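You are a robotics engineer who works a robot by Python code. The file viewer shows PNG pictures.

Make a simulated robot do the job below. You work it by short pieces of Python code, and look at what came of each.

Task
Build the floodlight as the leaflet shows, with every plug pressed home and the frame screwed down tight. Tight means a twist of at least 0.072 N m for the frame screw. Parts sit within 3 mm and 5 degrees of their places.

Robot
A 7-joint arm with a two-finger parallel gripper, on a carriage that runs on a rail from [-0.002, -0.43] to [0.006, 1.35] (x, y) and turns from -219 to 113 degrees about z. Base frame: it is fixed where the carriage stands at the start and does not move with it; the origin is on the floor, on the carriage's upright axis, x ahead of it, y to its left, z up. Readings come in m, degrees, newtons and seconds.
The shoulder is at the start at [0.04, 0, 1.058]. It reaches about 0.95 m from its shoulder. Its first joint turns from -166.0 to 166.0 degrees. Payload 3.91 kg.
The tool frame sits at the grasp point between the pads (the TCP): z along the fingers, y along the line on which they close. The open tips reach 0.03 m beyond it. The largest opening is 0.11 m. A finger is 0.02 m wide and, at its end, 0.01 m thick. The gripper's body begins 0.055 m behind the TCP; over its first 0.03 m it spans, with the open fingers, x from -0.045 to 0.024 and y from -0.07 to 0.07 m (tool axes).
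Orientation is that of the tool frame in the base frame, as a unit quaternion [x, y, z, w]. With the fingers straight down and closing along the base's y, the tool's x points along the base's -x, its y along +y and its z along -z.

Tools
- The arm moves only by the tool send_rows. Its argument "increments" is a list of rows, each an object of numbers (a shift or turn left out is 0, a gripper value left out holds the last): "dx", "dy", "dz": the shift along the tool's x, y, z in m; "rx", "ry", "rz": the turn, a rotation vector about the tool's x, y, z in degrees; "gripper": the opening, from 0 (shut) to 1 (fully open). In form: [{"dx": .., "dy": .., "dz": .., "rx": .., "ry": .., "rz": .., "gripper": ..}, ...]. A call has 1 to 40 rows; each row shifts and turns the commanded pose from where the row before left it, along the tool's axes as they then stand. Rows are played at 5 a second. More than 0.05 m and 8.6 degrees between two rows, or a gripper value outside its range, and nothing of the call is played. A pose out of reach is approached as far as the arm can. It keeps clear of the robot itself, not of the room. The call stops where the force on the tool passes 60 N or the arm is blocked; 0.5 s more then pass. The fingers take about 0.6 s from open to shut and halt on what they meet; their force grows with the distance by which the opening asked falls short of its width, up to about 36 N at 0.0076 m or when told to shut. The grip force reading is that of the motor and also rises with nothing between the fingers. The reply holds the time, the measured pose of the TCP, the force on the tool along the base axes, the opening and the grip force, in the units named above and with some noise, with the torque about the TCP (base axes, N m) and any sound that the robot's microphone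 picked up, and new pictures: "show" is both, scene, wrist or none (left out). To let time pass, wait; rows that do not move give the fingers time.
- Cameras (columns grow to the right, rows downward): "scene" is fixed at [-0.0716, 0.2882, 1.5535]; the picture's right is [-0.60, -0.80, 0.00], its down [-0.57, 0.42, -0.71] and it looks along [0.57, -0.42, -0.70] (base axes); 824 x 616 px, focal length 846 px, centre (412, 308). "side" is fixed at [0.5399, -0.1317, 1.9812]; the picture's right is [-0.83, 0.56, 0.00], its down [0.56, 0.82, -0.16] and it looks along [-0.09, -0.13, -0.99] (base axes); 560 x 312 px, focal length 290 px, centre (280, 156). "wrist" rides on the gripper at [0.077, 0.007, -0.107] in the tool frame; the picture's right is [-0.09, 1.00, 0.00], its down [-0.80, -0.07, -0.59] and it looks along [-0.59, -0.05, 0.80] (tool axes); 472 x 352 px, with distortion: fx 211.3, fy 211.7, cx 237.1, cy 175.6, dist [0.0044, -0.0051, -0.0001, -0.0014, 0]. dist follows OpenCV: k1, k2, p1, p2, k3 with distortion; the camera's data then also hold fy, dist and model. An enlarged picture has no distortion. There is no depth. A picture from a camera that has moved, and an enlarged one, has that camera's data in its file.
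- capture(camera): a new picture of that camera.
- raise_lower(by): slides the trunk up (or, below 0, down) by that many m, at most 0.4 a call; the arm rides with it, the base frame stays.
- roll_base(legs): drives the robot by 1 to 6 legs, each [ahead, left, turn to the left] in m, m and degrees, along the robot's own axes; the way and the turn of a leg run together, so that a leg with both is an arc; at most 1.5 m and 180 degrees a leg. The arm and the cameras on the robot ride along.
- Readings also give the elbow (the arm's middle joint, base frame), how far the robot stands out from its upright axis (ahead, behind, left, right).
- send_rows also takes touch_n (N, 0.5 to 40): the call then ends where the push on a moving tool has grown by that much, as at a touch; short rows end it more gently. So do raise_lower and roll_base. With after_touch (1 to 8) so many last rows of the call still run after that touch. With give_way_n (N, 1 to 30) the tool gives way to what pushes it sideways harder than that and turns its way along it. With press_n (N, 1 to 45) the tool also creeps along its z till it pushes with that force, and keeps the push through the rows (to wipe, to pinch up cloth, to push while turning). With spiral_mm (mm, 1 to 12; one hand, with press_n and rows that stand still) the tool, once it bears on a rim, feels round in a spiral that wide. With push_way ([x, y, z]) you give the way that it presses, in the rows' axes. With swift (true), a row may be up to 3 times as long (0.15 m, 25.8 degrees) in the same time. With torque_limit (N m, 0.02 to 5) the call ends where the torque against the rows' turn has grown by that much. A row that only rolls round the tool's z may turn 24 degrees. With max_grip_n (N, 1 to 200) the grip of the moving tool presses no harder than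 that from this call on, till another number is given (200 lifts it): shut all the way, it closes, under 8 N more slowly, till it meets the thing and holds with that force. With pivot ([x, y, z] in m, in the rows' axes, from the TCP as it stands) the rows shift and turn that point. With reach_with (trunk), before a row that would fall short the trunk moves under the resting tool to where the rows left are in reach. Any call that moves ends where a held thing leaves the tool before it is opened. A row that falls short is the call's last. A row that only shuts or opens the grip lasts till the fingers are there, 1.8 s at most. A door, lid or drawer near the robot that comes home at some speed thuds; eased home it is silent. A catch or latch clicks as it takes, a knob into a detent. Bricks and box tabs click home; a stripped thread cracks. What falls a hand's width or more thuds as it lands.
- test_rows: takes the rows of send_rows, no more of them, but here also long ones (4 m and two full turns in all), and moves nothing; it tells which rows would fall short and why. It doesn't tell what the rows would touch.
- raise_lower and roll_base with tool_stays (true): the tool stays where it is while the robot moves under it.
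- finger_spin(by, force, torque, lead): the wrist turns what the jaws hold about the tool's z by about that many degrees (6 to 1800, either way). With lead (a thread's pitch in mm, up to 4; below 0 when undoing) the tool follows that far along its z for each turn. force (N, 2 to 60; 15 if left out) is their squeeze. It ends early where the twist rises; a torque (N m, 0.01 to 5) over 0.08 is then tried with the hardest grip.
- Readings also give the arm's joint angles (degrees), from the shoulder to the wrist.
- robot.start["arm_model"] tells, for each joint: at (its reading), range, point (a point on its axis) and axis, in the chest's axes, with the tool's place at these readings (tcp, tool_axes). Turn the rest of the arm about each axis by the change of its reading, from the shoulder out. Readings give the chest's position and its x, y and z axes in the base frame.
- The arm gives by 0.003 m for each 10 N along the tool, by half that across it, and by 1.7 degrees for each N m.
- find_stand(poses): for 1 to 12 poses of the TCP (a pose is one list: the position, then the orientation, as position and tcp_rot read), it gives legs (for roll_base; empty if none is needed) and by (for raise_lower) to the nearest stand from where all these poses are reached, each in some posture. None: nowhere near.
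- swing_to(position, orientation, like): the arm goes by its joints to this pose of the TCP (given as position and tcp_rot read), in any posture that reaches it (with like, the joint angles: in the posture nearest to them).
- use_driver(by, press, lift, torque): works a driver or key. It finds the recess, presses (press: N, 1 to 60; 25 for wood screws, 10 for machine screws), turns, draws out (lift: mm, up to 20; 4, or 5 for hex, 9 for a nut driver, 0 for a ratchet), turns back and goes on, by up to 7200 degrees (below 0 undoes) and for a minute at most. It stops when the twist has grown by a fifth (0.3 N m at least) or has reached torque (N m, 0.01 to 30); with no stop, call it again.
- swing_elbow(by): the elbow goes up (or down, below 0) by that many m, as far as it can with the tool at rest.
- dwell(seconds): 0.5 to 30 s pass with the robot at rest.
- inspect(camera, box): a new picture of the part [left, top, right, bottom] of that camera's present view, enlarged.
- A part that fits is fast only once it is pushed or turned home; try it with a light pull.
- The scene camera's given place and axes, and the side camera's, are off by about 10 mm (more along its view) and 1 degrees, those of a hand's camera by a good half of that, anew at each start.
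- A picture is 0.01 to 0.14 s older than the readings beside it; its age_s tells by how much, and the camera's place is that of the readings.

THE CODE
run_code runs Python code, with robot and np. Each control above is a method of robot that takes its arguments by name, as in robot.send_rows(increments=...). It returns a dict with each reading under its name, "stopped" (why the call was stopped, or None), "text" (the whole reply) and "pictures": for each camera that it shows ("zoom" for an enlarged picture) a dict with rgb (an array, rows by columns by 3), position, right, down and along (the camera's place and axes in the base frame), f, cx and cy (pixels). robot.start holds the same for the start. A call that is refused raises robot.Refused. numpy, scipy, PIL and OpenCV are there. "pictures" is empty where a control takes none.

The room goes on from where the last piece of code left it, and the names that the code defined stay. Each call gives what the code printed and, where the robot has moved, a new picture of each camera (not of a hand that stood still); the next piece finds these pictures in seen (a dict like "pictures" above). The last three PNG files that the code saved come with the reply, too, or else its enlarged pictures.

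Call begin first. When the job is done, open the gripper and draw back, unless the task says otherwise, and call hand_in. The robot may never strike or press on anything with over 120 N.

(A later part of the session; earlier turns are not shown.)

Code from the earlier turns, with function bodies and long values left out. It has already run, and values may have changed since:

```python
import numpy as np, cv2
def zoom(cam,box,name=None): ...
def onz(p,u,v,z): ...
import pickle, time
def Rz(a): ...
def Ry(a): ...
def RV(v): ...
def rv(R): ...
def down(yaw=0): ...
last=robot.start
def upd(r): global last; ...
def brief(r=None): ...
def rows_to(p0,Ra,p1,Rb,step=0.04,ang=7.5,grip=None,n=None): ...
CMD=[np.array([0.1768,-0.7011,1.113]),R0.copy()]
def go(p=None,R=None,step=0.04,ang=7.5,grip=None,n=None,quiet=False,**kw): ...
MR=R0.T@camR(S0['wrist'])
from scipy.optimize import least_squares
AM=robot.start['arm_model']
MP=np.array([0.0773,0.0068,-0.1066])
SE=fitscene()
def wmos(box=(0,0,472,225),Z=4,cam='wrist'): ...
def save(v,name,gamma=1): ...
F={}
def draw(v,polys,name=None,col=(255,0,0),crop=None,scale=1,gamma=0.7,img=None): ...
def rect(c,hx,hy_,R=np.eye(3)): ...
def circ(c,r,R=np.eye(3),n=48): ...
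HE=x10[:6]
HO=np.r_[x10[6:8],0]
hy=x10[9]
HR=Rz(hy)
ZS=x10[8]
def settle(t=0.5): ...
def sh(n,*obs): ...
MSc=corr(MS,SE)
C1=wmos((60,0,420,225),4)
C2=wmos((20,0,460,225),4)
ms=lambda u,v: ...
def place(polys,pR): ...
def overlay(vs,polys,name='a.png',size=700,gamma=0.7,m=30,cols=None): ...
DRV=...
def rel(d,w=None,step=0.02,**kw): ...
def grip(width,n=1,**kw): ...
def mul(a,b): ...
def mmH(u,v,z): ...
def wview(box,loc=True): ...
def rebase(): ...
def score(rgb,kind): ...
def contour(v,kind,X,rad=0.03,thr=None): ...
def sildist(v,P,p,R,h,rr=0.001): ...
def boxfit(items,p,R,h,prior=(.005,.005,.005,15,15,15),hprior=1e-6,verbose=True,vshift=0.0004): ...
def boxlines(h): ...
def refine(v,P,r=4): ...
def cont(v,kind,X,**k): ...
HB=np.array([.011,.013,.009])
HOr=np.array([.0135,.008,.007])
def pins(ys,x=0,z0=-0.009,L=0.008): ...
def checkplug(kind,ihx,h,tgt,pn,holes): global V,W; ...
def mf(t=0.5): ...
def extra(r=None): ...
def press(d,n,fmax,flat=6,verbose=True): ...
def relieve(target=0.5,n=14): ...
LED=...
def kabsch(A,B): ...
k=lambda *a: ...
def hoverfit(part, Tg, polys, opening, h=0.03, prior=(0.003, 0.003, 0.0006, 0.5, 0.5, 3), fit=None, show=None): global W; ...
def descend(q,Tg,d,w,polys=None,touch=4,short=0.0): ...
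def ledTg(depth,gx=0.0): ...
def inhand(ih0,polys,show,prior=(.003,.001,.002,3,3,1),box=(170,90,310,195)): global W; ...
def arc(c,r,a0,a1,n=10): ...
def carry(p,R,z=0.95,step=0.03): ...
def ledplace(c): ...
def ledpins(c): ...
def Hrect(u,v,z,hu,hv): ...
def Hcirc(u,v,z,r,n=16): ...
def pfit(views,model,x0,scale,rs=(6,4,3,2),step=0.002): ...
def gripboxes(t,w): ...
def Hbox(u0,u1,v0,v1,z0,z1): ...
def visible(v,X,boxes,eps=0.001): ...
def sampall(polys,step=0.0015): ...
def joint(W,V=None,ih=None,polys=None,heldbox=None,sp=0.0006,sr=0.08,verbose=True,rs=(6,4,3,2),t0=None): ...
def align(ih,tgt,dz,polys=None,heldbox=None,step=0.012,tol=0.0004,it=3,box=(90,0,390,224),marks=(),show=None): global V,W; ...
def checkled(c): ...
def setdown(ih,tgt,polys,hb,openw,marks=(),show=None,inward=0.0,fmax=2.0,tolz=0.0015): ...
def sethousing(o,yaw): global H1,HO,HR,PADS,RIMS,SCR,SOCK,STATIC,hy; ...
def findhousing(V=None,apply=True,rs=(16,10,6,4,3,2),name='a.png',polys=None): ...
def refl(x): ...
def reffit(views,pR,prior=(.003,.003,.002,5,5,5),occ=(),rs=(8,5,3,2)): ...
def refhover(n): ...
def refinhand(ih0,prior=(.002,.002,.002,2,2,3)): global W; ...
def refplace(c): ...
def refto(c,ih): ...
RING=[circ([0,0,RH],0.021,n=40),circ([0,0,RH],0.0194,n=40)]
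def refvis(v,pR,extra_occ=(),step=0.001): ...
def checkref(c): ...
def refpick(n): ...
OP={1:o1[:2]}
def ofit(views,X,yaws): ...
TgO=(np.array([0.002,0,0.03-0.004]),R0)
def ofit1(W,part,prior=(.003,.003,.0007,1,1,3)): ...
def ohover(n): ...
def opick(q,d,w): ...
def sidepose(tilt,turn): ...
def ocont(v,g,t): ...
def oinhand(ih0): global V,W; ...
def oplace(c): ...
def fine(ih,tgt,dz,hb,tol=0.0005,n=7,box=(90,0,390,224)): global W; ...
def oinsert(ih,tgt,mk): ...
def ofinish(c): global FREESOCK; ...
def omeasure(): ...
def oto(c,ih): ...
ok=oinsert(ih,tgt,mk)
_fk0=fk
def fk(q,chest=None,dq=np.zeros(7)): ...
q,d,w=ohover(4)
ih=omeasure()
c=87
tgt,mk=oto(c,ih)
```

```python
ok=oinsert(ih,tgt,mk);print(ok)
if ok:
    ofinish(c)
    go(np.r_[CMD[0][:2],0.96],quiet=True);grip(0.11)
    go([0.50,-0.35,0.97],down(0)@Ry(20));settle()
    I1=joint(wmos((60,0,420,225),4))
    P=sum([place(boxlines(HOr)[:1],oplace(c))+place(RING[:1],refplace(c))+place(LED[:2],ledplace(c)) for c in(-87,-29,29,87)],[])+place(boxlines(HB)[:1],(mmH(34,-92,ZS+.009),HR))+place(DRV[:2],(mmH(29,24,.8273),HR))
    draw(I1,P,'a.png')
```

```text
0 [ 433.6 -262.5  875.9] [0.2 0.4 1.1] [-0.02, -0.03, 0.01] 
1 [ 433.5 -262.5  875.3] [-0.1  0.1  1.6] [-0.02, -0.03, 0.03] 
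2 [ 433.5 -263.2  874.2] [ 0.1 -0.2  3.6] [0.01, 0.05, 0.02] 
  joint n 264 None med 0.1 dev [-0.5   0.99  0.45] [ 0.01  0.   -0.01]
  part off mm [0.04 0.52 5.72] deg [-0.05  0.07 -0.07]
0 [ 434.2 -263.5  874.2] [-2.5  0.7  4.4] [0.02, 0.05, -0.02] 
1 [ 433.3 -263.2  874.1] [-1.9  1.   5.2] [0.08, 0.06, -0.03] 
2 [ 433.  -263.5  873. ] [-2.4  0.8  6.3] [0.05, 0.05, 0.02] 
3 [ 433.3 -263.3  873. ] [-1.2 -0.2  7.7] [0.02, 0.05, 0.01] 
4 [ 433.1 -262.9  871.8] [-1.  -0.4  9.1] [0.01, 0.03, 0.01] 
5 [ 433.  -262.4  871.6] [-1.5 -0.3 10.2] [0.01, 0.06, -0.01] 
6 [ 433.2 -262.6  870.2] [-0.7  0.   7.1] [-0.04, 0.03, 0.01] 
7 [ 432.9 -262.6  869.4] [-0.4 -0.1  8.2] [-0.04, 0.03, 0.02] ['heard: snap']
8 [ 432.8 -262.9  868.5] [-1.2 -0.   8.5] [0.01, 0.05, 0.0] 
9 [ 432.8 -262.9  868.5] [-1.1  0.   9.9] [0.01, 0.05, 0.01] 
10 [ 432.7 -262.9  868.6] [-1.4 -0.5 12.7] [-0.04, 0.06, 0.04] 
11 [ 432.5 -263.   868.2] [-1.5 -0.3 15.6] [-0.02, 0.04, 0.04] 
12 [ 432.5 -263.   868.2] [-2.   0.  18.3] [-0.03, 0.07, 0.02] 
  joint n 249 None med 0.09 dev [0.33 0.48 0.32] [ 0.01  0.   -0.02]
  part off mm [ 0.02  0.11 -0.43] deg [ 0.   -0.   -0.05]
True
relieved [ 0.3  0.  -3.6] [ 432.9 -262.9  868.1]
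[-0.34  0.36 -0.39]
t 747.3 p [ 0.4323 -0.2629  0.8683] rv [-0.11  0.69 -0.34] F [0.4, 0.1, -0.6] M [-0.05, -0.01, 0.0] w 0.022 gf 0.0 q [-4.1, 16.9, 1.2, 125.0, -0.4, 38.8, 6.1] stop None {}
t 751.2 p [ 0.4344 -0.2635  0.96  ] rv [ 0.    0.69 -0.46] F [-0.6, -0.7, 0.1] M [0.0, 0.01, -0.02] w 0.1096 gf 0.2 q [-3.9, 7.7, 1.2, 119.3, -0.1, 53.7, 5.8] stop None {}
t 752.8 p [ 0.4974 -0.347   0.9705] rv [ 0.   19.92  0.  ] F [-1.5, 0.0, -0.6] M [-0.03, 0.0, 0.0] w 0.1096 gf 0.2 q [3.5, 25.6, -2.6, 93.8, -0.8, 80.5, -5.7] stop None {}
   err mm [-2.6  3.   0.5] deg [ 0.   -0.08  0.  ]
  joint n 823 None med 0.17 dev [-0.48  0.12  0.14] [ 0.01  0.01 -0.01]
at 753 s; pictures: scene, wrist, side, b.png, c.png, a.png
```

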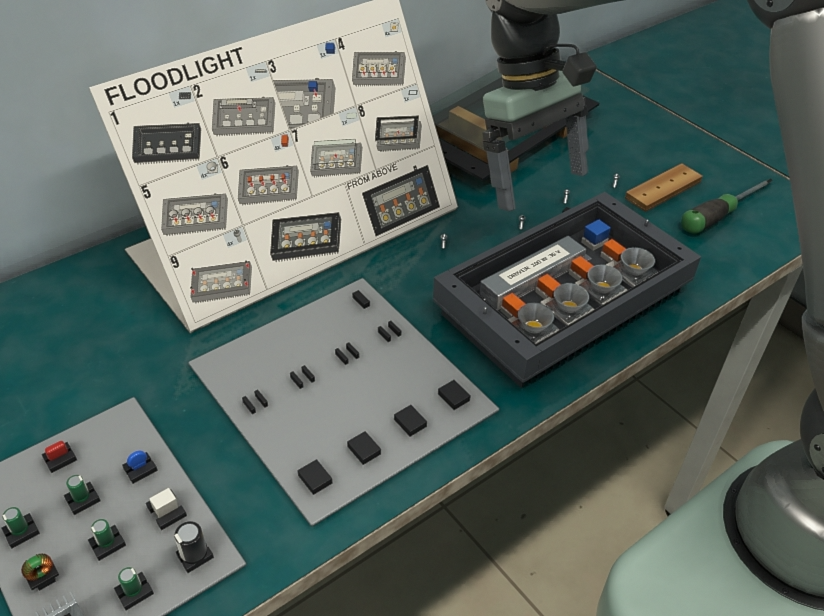

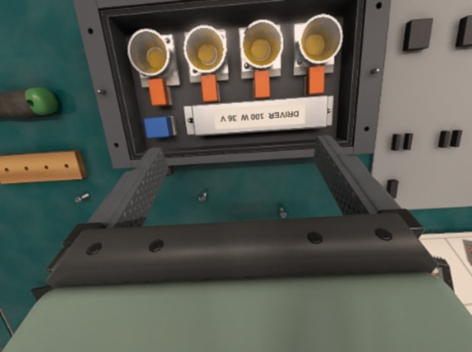

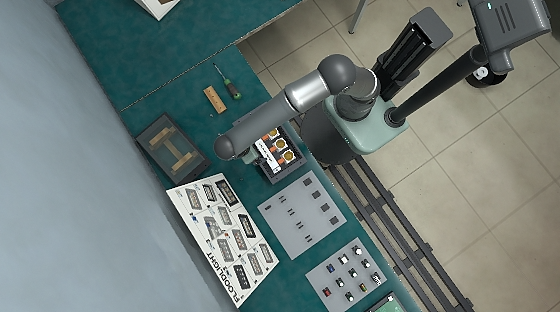

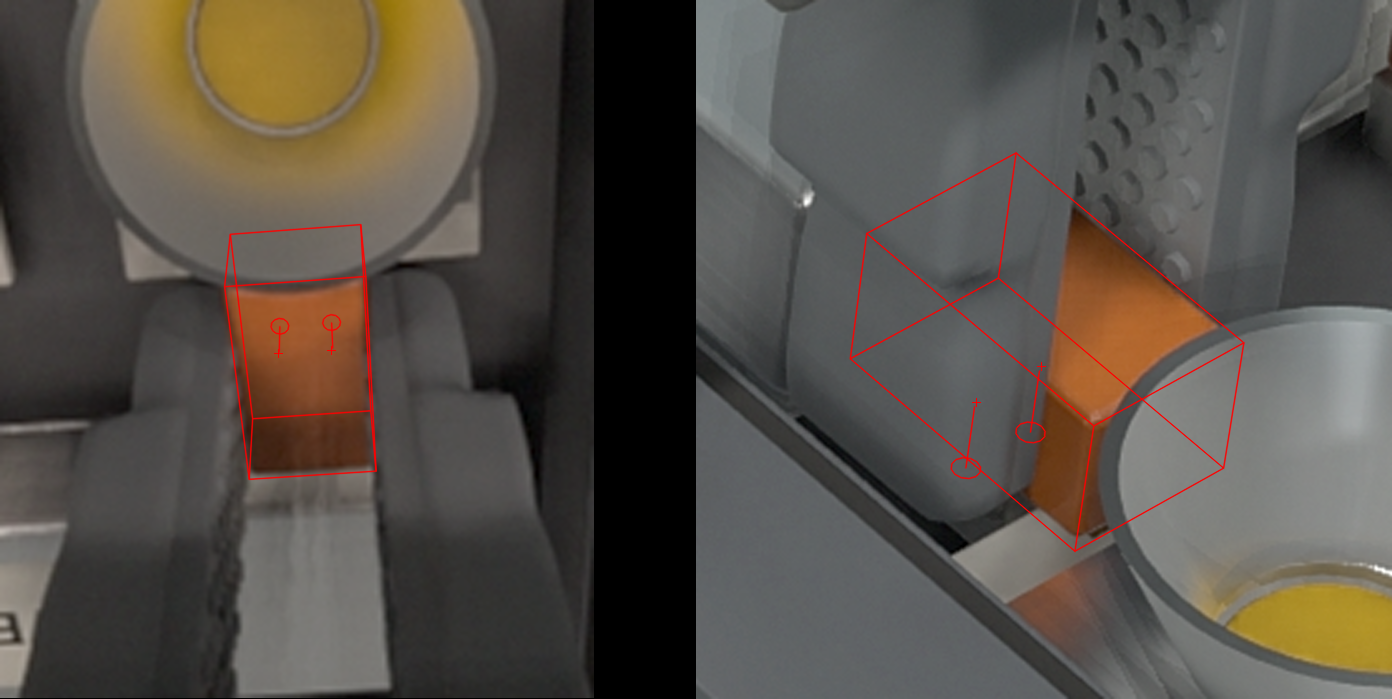

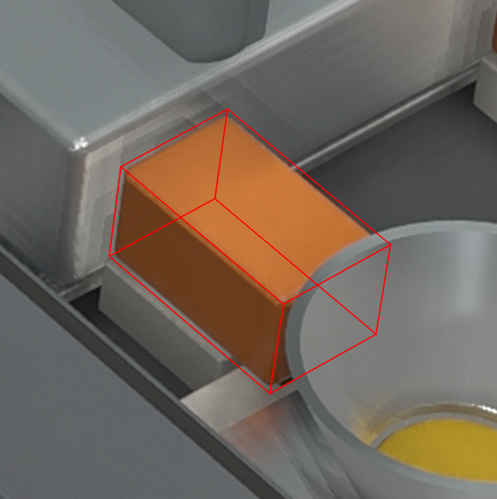

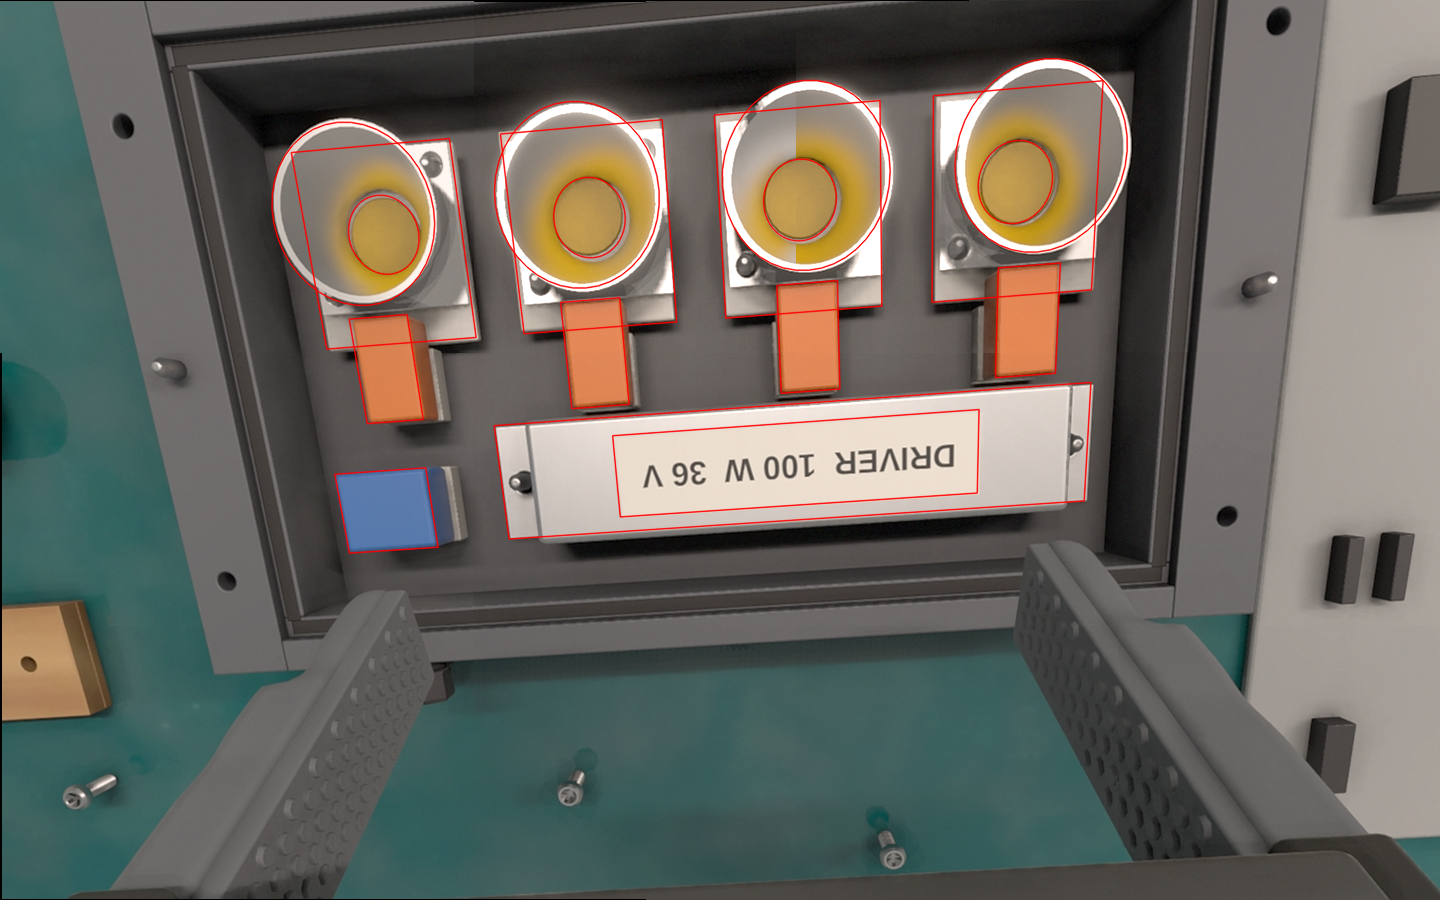

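```python
pickle.dump(dict(HE=HE,SE=SE,HO=HO,hy=hy,MP=MP,MR=MR),open('/workdir/cal.pkl','wb'))
go([0.50,-0.40,1.0],down(0),quiet=True)
upd(robot.raise_lower(by=0.12,tool_stays=True));upd(robot.roll_base(legs=[[0,-0.11,0]]));rebase();brief();print(last['chest position'],last['trunk travel left (down, up)'])
go([0.71,-0.555,1.0],down(8.5)@Ry(-5));settle()
G1=wmos((40,0,440,225),4);save(G1,'a.png',0.6)
```

```text
t 758.6 p [ 0.4975 -0.5091  0.9998] rv [ 0.   -0.23  0.11] F [-0.1, -0.3, 0.0] M [-0.01, 0.04, 0.0] w 0.1096 gf 0.1 q [9.1, 23.7, -4.0, 111.1, 2.3, 45.1, -14.3] stop None {}
[-0.003, -0.4088, 1.0985] [-0.544, 0.046]
t 760.4 p [ 0.7105 -0.5567  1.0003] rv [ 0.46 -5.05  8.38] F [0.8, -0.8, 0.0] M [0.0, -0.04, 0.02] w 0.1096 gf 0.1 q [12.7, 52.1, -0.7, 59.5, 2.8, 63.7, -22.5] stop None {}
   err mm [ 0.5 -1.7  0.3] deg [ 0.1  -0.05 -0.11]
at 761 s; pictures: scene, wrist, side, a.png
```

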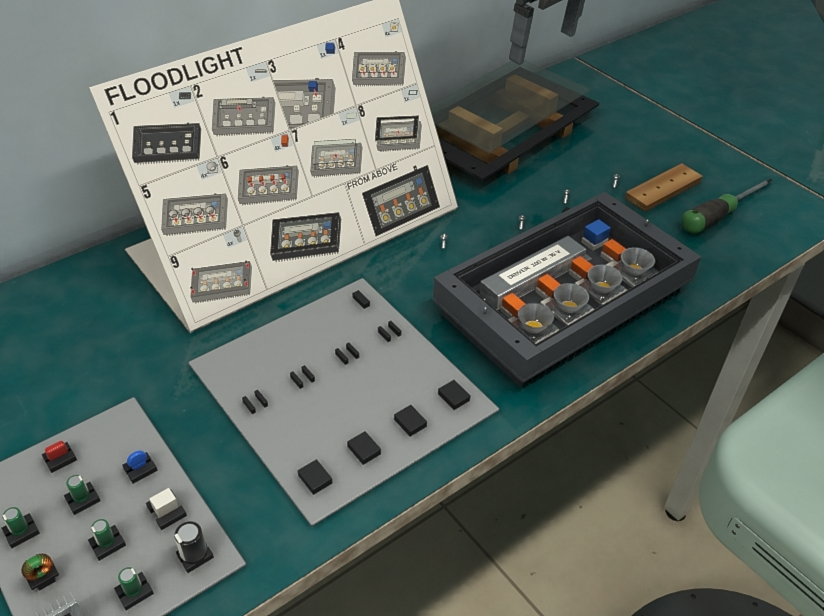

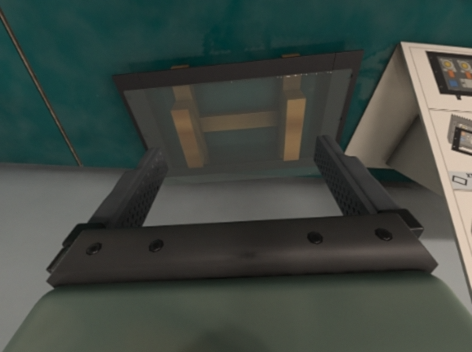

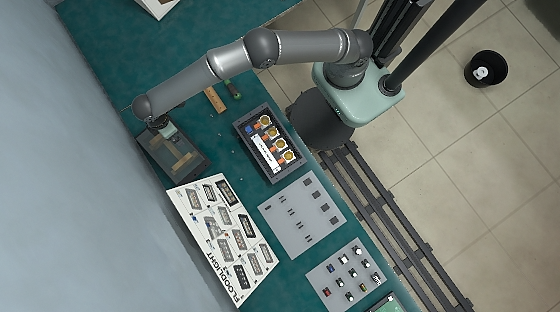

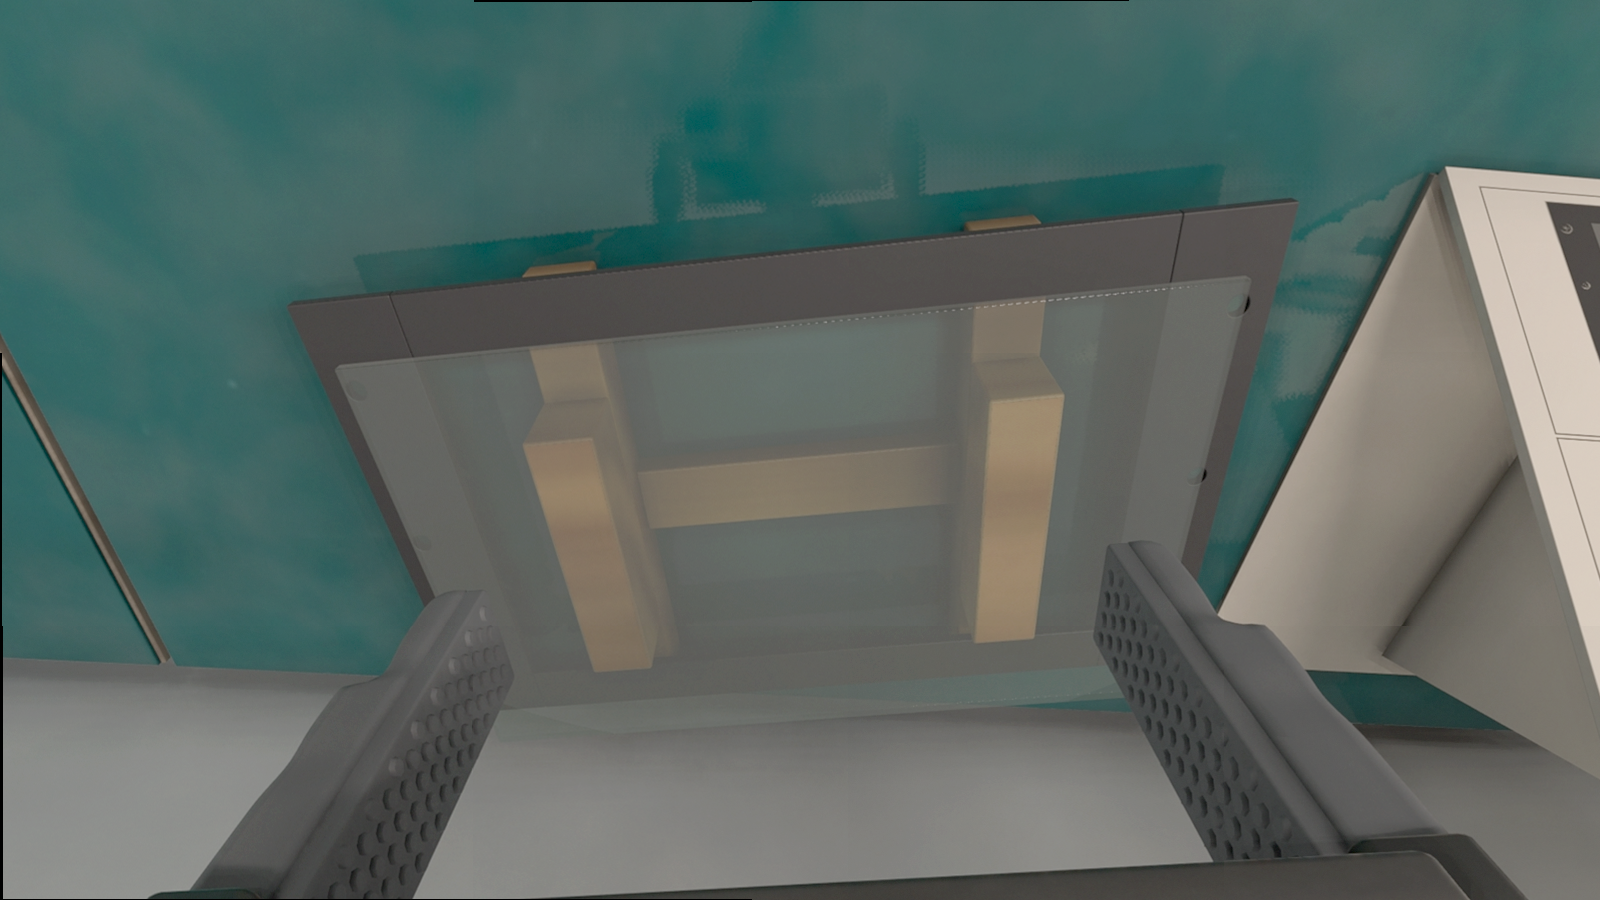

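```python
FRM=[rect([0,0,0.004],.083,.148),rect([0,0,0.004],.064,.116)]+[circ([a*.056,b*.138,.004],.0028,n=16) for a in(-1,0,1) for b in(-1,1)]
def frm(x):
    R=Rz(x[3]);o=np.array(x[:3])*1e-3
    return [np.array([[-x[4],-x[5],-x[6]],[-x[4],x[5],-x[6]]])*1e-3@R.T+o,np.array([[-x[4],-x[5],0],[x[4],-x[5],0],[x[4],x[5],0]])*1e-3@R.T+o]+[circ(o+R@[a*.056,b*.138,0],.0028,R,12) for a in(-1,0,1) for b in(-1,1)]
c0=F['fr_h2']+Rz(8.3)@[0,-.138,0];print(c0)
xf=pfit([G1,MSc,C2,C1],frm,[c0[0]*1e3,c0[1]*1e3,829,8.3,83,148,4],[1]*7,rs=(8,5,3,2),step=0.003)
a=onz(G1,336,370,0.8605);b=onz(G1,1251,280,0.8605);print(a,b,np.linalg.norm(a-b))
sh('g1',(G1,(336,370)),(MSc,ms(1080,233)));sh('g2',(G1,(1251,281)),(MSc,ms(482,607)),(C1,(484,752)))
def gls(x):
    R=Rz(x[3]);o=np.array(x[:3])*1e-3
    return [np.array([[-x[4],-x[5],-x[6]],[-x[4],x[5],-x[6]]])*1e-3@R.T+o,np.array([[-x[4],-x[5],0],[x[4],-x[5],0],[x[4],x[5],0]])*1e-3@R.T+o]
yw=np.degrees(np.arctan2(a[0]-b[0],b[1]-a[1]));cg=(a+b)/2+Rz(yw)@[.073,0,0]
xg=pfit([G1,MSc,C2],gls,[cg[0]*1e3,cg[1]*1e3,860.5,yw,73,125,4],[1]*7,rs=(6,4,3,2),step=0.003)
P=[rect(np.array(xg[:3])*1e-3-[0,0,t],xg[4]*1e-3,xg[5]*1e-3,Rz(xg[3])) for t in(0,xg[6]*1e-3)]+frm(xf)
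overlay([G1],P,'a.png',size=1300,gamma=0.6);overlay([MSc],P,'b.png',size=1300,gamma=0.6)
```

```text
[ 0.7673 -0.5487  0.8287]
[ 768.6  -547.72  828.87    8.99   82.26  147.73    5.6 ] med 0.36
[ 0.7154 -0.6816  0.8605] [ 0.6765 -0.4367  0.8605] 0.24797834368509744
g1 [ 0.7156 -0.6822  0.8595] [0.2 0.2]
g2 [ 0.6767 -0.4358  0.8595] [0.4 1.  1.1]
[ 781.74 -636.09  859.9     9.06   72.97   35.28    3.17] med 0.11
at 761 s; pictures: a.png, b.png
```

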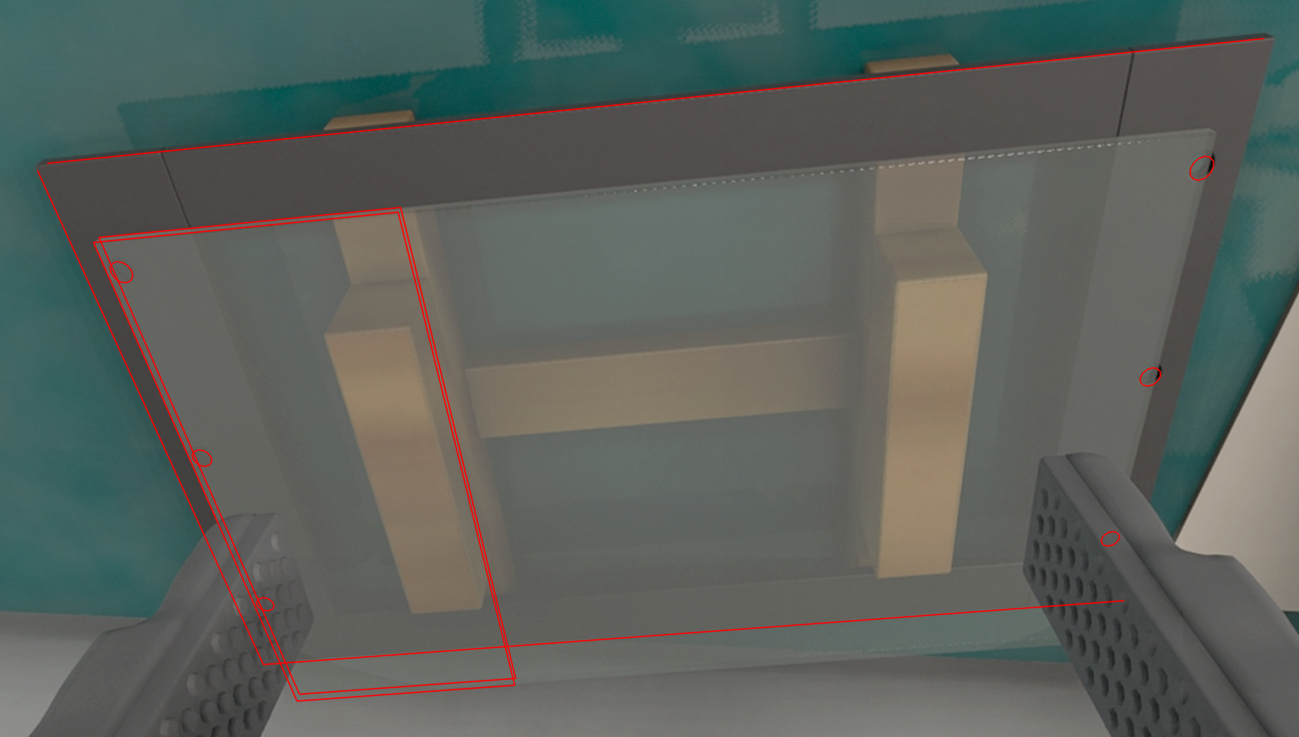

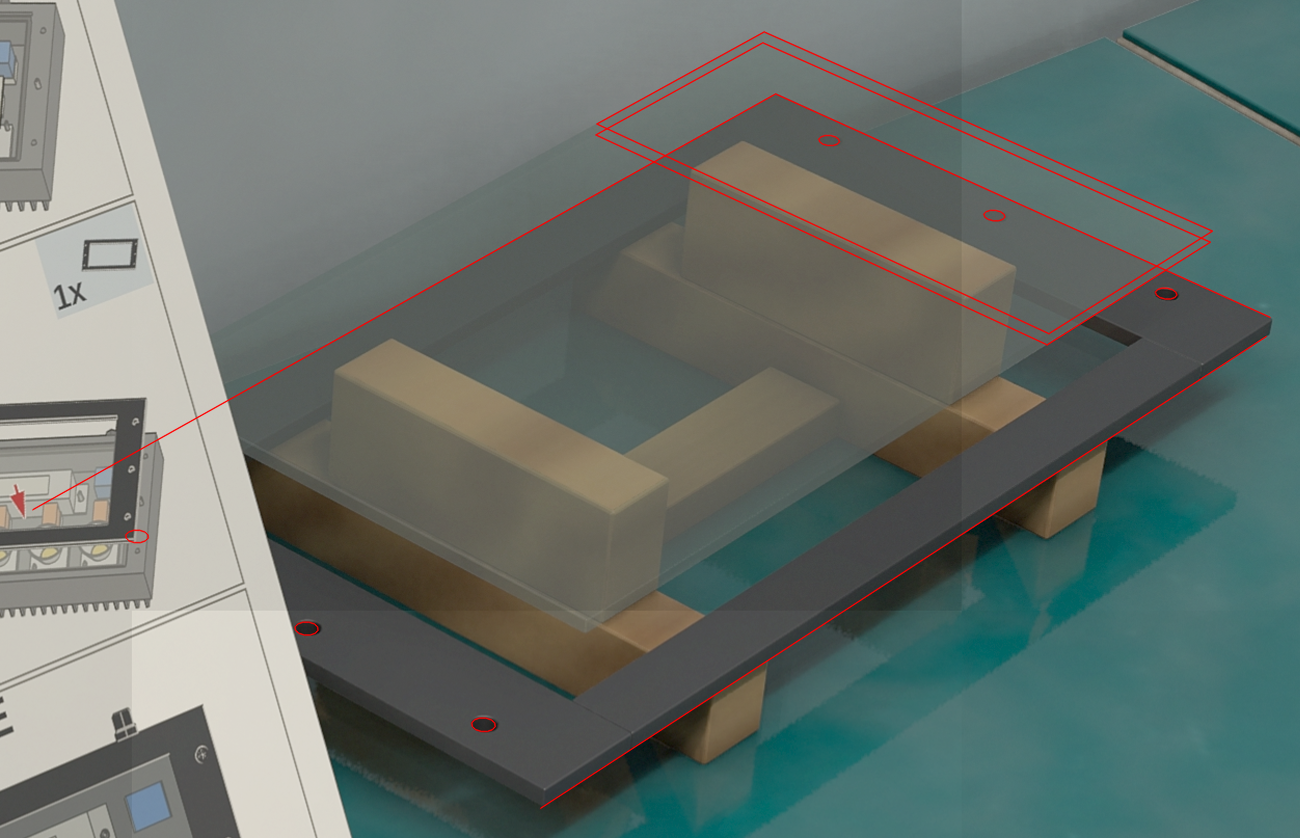

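```python
GL=(np.array([0.7683,-0.5476,0.8580]),Rz(9.03))   # mid-plane centre
GH=np.array([.073,.125,.002])
GLS=[rect([0,0,s_*.002],.073,.125) for s_ in(1,-1)]
overlay([MSc,G1],place(GLS,GL),'a.png',size=900,gamma=0.6)
LIM=np.array(AM['range'],float)
def chain(q,chest):
    pts=[np.array(x,float) for x in AM['point']]+[np.array(AM['tcp'],float)]
    for i in range(6,-1,-1):
        a=np.array(AM['axis'][i]);a=a/np.linalg.norm(a);o=np.array(AM['point'][i]);Q=RV(a*(q[i]-AM['at'][i]))
        for j in range(i+1,8): pts[j]=o+Q@(pts[j]-o)
    return np.array(pts)+chest
def ik(p,R,q0,chest,w3=0.002):
    q0=np.array(q0,float)
    def res(q):
        a,b=_fk0(q);return np.r_[(a+chest-p)*1e3,rv(b@R.T)*3,(q-q0)*0.003,q[2]*w3]
    s=least_squares(res,np.clip(q0,LIM[:,0]+.1,LIM[:,1]-.1),bounds=(LIM[:,0],LIM[:,1]));return s.x,np.linalg.norm(s.fun[:6])
def level(yaw,pitch,side):
    # fingers along yaw, pitched down; closing upright; side=+1: camera on the left (+y)
    z=Rz(yaw)@Ry(pitch)@[1,0,0];x=Rz(yaw)@[0,side,0];return np.array([x,np.cross(z,x),z]).T
def ikpath(poses,q,chest,n=8):
    p0,Ra=_fk0(q);p0=p0+chest
    for p,R in poses:
        qs=[]
        for t in np.linspace(0,1,n+1)[1:]:
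            q,e=ik(p0+(np.array(p)-p0)*t,Ra@RV(rv(Ra.T@R)*t),q,chest);qs.append(q)
        c=chain(q,chest);print(q.round(0),'err',round(e,1),'min|q6|',np.abs(np.array(qs)[:,5]).min().round(0),'elbow',c[3].round(2),'wrist',c[5].round(3));p0,Ra=np.array(p),R
    return q
qn=np.array(last['joint angles']);
for side in(1,-1):
  for cy in (-0.2,-0.05):
    ch=np.array([0,cy,1.10]);print('side',side,'base y',cy)
    q=ik(np.array([0.55,-0.45,1.0]),down(0),qn,ch)[0]
    q=ikpath([([0.55,-0.5,1.0],down(-90*side)),([0.66,-0.565,0.98],level(9,12,side)),([0.70,-0.558,0.88],level(9,12,side)),([0.62,-0.45,0.98],level(0,5,side))],q,ch)
    ch=np.array([0,0.05,1.10]);q=ik(np.array([0.55,-0.30,0.98]),level(0,5,side),q,ch)[0]
    q=ikpath([([0.36,-0.35,0.93],level(0,5,side)),([0.315,-0.35,0.865],level(0,3,side)),([0.28,-0.35,0.865],level(0,3,side))],q,ch)
```

```text
side 1 base y -0.2
[ 23.  40. -11.  84.   8.  57.  54.] err 0.0 min|q6| 55.0 elbow [ 0.29 -0.31  1.37] wrist [ 0.55  -0.5    1.205]
[ 83.  82.  69.  88.  59.  11. -51.] err 0.0 min|q6| 8.0 elbow [ 0.12 -0.57  1.14] wrist [ 0.462 -0.596  1.023]
[ 55.  73.  25.  76. 104.  43. -67.] err 0.0 min|q6| 12.0 elbow [ 0.26 -0.5   1.18] wrist [ 0.502 -0.589  0.923]
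[ 41.  48.   8. 115. 143.  67. -84.] err 0.0 min|q6| 47.0 elbow [ 0.28 -0.4   1.33] wrist [ 0.416 -0.45   0.998]
[ 69.  53.  -5. 119. 107.  86. -81.] err 0.0 min|q6| 74.0 elbow [ 0.15 -0.26  1.3 ] wrist [ 0.156 -0.35   0.948]
[ 78.  64.  -3. 115. 101.  89. -88.] err 0.0 min|q6| 87.0 elbow [ 0.11 -0.3   1.23] wrist [ 0.11  -0.35   0.876]
[ 83.  64.  -2. 115.  96.  89. -89.] err 0.0 min|q6| 89.0 elbow [ 0.08 -0.3   1.23] wrist [ 0.075 -0.35   0.876]
side 1 base y -0.05
[37. 54. -9. 56.  8. 70. 45.] err 0.0 min|q6| 65.0 elbow [ 0.3  -0.25  1.29] wrist [ 0.55  -0.5    1.205]
[ 64.  73.  26.  54.  73.  48. -31.] err 0.0 min|q6| 39.0 elbow [ 0.22 -0.38  1.18] wrist [ 0.462 -0.596  1.023]
[ 51.  88.   5.  32.  90.  55. -29.] err 0.0 min|q6| 50.0 elbow [ 0.28 -0.34  1.07] wrist [ 0.502 -0.589  0.923]
[ 50.  55.   5.  94. 125.  63. -68.] err 0.0 min|q6| 55.0 elbow [ 0.26 -0.3   1.29] wrist [ 0.416 -0.45   0.998]
[ 70.  53.  -5. 119. 107.  86. -81.] err 0.0 min|q6| 73.0 elbow [ 0.15 -0.26  1.3 ] wrist [ 0.156 -0.35   0.948]
[ 78.  64.  -2. 115. 101.  89. -88.] err 0.0 min|q6| 86.0 elbow [ 0.11 -0.3   1.23] wrist [ 0.11  -0.35   0.876]
[ 83.  64.  -2. 115.  96.  89. -89.] err 0.0 min|q6| 89.0 elbow [ 0.08 -0.3   1.23] wrist [ 0.075 -0.35   0.876]
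side -1 base y -0.2
[  36.   40.    9.   84.   -7.   57. -116.] err 0.0 min|q6| 54.0 elbow [ 0.26 -0.36  1.37] wrist [ 0.55  -0.5    1.205]
[  85.   90.   79.   88.   -9.    6. -172.] err 0.0 min|q6| 5.0 elbow [ 0.11 -0.58  1.09] wrist [ 0.462 -0.596  1.023]
[  78.  105.   83.   76.  -23.    9. -172.] err 0.0 min|q6| 6.0 elbow [ 0.15 -0.55  1.  ] wrist [ 0.502 -0.589  0.923]
[  85.   82.   68.  115.  -31.  -33. -144.] err 0.0 min|q6| 0.0 elbow [ 0.11 -0.57  1.14] wrist [ 0.416 -0.45   0.998]
[110.  65.  41. 119. -92. -49. -86.] err 0.0 min|q6| 9.0 elbow [-0.06 -0.29  1.24] wrist [ 0.156 -0.35   0.948]
[ 91.  65.  11. 115. -86. -77. -90.] err 0.0 min|q6| 54.0 elbow [ 0.04 -0.31  1.23] wrist [ 0.11  -0.35   0.876]
[ 87.  64.   2. 115. -86. -85. -89.] err 0.0 min|q6| 78.0 elbow [ 0.06 -0.31  1.23] wrist [ 0.075 -0.35   0.876]
side -1 base y -0.05
[  45.   54.    8.   56.   -7.   70. -128.] err 0.0 min|q6| 65.0 elbow [ 0.28 -0.28  1.29] wrist [ 0.55  -0.5    1.205]
[  79.   96.   87.   54.  -16.   34. -172.] err 0.0 min|q6| 30.0 elbow [ 0.15 -0.41  1.06] wrist [ 0.462 -0.596  1.023]
[  62.  114.  130.   32.  -60.   47. -172.] err 0.0 min|q6| 34.0 elbow [ 0.23 -0.35  0.96] wrist [ 0.502 -0.589  0.923]
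[  93.   99.   84.   94.  -18.   -2. -171.] err 0.0 min|q6| 2.0 elbow [ 0.06 -0.43  1.04] wrist [ 0.416 -0.45   0.998]
[ 134.  107.   77.  119.  -30.   13. -172.] err 0.0 min|q6| 1.0 elbow [-0.19 -0.23  0.98] wrist [ 0.156 -0.35   0.948]
[ 144.  118.   74.  115.  -41.   24. -172.] err 5.8 min|q6| 15.0 elbow [-0.21 -0.17  0.91] wrist [ 0.111 -0.349  0.884]
[ 149.  118.   73.  116.  -41.   28. -172.] err 7.0 min|q6| 24.0 elbow [-0.23 -0.15  0.91] wrist [ 0.076 -0.348  0.885]
at 761 s; pictures: a.png
```

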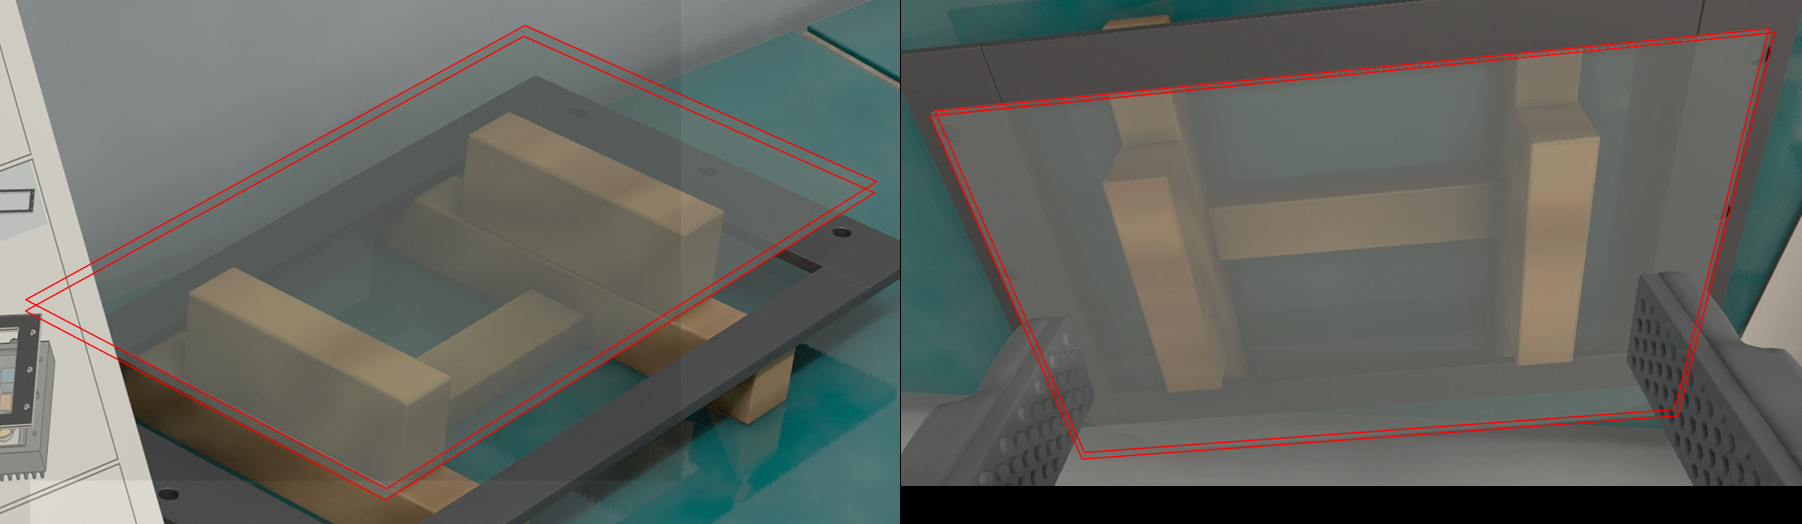

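```python
go([0.55,-0.52,1.03],down(0),quiet=True)
upd(robot.roll_base(legs=[[0,0.28,0]],tool_stays=True));print(extra(),last['chest position']);rebase();brief()
go([0.55,-0.55,1.03],down(-81),grip=0.06/0.11)
go([0.62,-0.57,1.02],level(9,50,1),ang=5);print(last['elbow'])
print(robot.test_rows(increments=rows_to(*CMD,[0.66,-0.565,0.99],level(9,12,1),ang=4))['text'])
```

```text
[] [0.0007, -0.129, 1.0993]
t 769.0 p [ 0.5508 -0.5186  1.0301] rv [ 0.34 -0.11  0.46] F [-0.4, -0.5, -0.1] M [-0.01, 0.02, -0.02] w 0.1096 gf 0.0 q [34.8, 45.4, -5.5, 67.6, 4.5, 67.5, -40.3] stop None {}
t 772.4 p [ 0.5496 -0.5527  1.0282] rv [  0.25   0.   -80.99] F [0.5, -1.3, 0.1] M [-0.01, 0.02, 0.03] w 0.0599 gf 0.0 q [29.3, 50.3, -22.0, 61.3, 17.9, 71.4, 31.9] stop None {}
   err mm [-0.4 -2.7 -1.8] deg [ 0.17 -0.15  0.01]
t 774.5 p [ 0.6197 -0.5707  1.0179] rv [ 33.14 -28.45 -77.59] F [-0.2, -0.4, -0.4] M [-0.02, 0.03, 0.05] w 0.0599 gf 0.1 q [46.6, 49.1, 0.3, 70.3, 47.1, 45.6, 5.6] stop None {}
   err mm [-0.3 -0.7 -2.1] deg [ 0.01 -0.24 -0.2 ]
[0.2586, -0.353, 1.3172]
every row is in reach
at 774 s; pictures: scene, wrist, side
```

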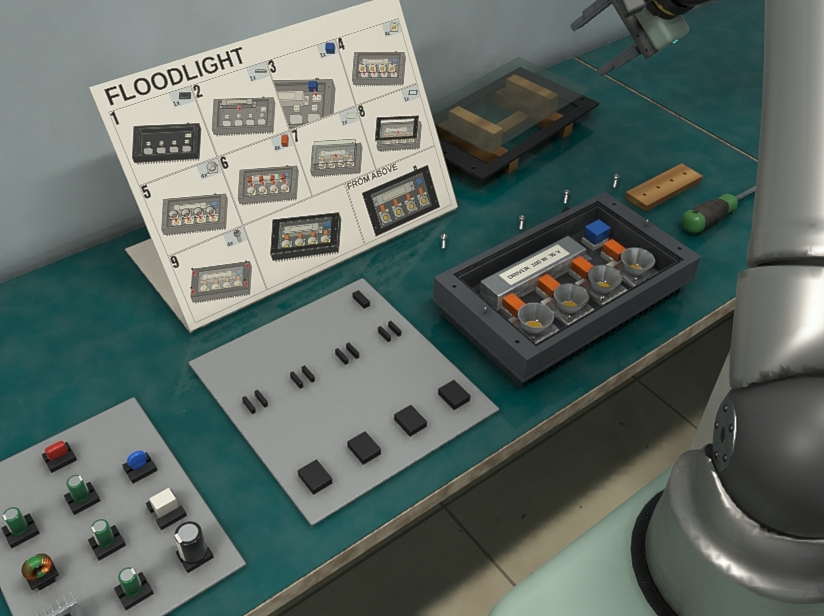

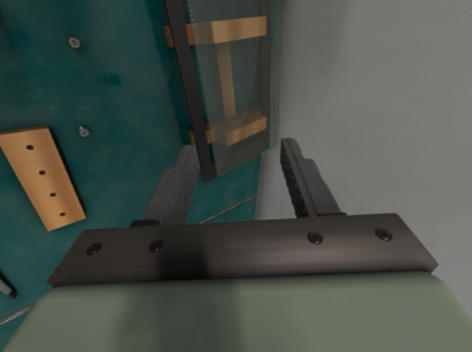

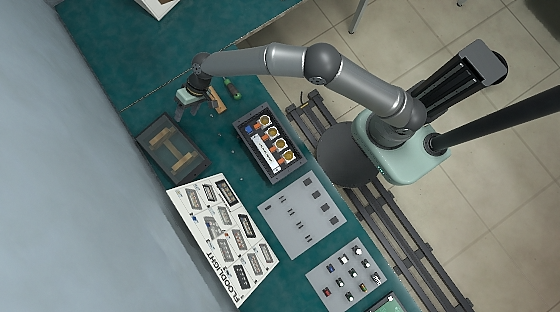

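```python
import inspect as _I
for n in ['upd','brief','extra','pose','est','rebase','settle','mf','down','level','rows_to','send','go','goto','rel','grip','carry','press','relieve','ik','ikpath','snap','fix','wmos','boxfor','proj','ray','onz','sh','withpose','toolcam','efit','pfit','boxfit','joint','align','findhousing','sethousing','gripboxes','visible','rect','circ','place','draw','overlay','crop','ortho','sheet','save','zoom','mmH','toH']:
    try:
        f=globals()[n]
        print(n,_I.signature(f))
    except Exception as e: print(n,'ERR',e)
print(CMD)
print(last['text'])
r=robot.capture(camera='scene'); 
from PIL import Image
Image.fromarray(r['pictures']['scene']['rgb']).save('a.png')
r=robot.capture(camera='wrist'); 
Image.fromarray(r['pictures']['wrist']['rgb']).save('b.png')
r=robot.capture(camera='side'); 
Image.fromarray(r['pictures']['side']['rgb']).save('c.png')
```

```text
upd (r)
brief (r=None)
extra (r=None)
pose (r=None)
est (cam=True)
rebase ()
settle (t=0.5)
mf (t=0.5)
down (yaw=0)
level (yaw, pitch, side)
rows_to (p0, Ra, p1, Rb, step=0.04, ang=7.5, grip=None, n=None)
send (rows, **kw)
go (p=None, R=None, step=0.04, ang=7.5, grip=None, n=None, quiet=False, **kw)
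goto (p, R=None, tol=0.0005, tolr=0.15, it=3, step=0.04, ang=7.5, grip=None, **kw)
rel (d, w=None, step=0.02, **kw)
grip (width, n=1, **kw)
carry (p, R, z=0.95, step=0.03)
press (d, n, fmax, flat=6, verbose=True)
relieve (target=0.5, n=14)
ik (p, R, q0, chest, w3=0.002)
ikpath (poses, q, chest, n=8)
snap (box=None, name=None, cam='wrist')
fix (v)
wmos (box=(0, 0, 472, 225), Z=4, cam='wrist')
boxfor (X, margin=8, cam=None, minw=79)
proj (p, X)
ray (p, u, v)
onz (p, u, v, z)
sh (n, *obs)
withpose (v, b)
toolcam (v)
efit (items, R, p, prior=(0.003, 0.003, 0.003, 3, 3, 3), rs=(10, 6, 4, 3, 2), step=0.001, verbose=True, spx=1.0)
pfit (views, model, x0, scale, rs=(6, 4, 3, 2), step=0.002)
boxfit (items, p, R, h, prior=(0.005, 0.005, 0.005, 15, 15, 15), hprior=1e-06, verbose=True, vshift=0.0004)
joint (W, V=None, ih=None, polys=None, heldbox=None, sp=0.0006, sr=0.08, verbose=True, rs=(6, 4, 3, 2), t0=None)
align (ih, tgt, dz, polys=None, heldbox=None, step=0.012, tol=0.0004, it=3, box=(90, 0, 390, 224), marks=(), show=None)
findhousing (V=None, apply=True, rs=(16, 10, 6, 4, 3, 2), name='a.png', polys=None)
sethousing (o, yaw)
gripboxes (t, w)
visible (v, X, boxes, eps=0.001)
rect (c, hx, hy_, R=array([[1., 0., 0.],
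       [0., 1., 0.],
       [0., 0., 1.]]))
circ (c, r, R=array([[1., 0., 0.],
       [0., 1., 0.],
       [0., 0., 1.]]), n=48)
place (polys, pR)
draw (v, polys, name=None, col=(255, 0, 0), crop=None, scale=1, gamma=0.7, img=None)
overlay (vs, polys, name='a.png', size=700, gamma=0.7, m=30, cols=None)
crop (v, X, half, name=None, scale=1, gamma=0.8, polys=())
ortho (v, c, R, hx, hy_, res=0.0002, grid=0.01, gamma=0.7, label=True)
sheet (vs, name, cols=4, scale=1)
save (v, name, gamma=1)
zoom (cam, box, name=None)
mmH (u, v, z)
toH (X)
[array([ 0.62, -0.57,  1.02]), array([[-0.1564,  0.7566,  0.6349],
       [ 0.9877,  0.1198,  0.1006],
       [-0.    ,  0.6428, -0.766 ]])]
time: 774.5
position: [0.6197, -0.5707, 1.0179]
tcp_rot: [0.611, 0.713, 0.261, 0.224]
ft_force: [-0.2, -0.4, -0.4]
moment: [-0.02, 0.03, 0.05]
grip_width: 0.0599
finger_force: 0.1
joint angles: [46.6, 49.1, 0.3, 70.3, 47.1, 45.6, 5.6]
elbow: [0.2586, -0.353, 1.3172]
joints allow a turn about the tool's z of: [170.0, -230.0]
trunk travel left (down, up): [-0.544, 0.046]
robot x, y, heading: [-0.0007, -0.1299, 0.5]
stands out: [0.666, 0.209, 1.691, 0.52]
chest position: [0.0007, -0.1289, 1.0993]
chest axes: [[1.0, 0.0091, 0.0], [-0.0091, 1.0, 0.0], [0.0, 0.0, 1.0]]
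at 774 s; pictures: a.png, b.png, c.png
```

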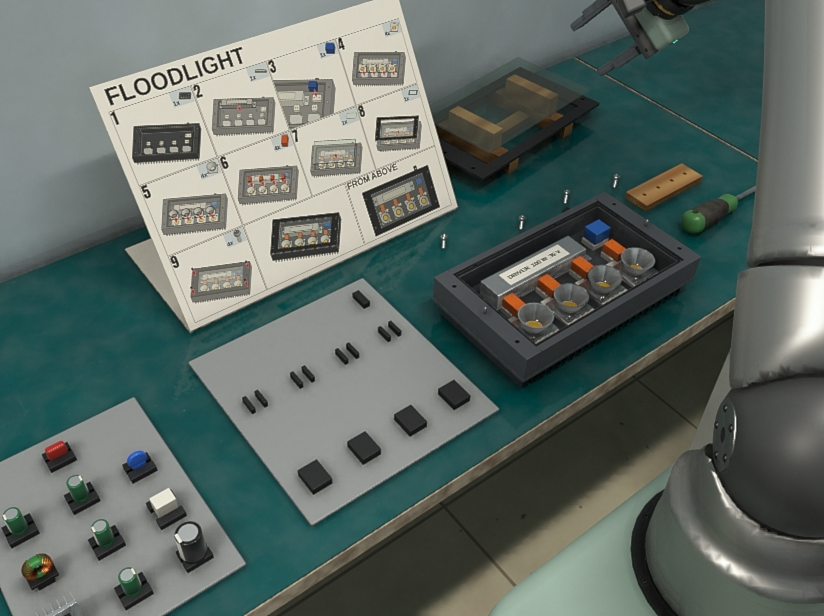

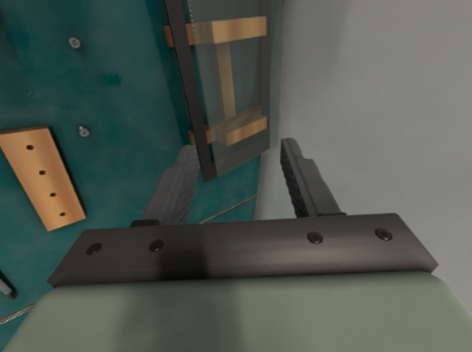

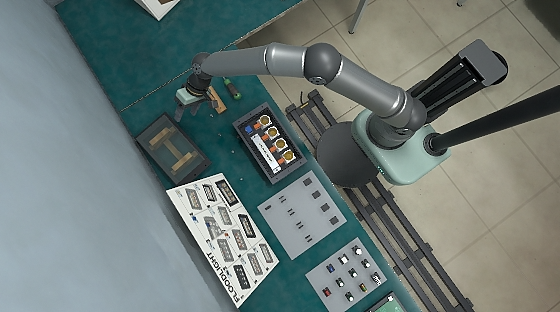

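```python
zoom('scene',[290,80,440,190],'a.png')
zoom('scene',[160,215,300,320],'b.png')
zoom('scene',[250,150,460,280],'c.png')
print(level(9,12,1))
```

```text
[[-0.1564  0.2054  0.9661]
 [ 0.9877  0.0325  0.153 ]
 [ 0.      0.9781 -0.2079]]
at 774 s; pictures: a.png, b.png, c.png
```

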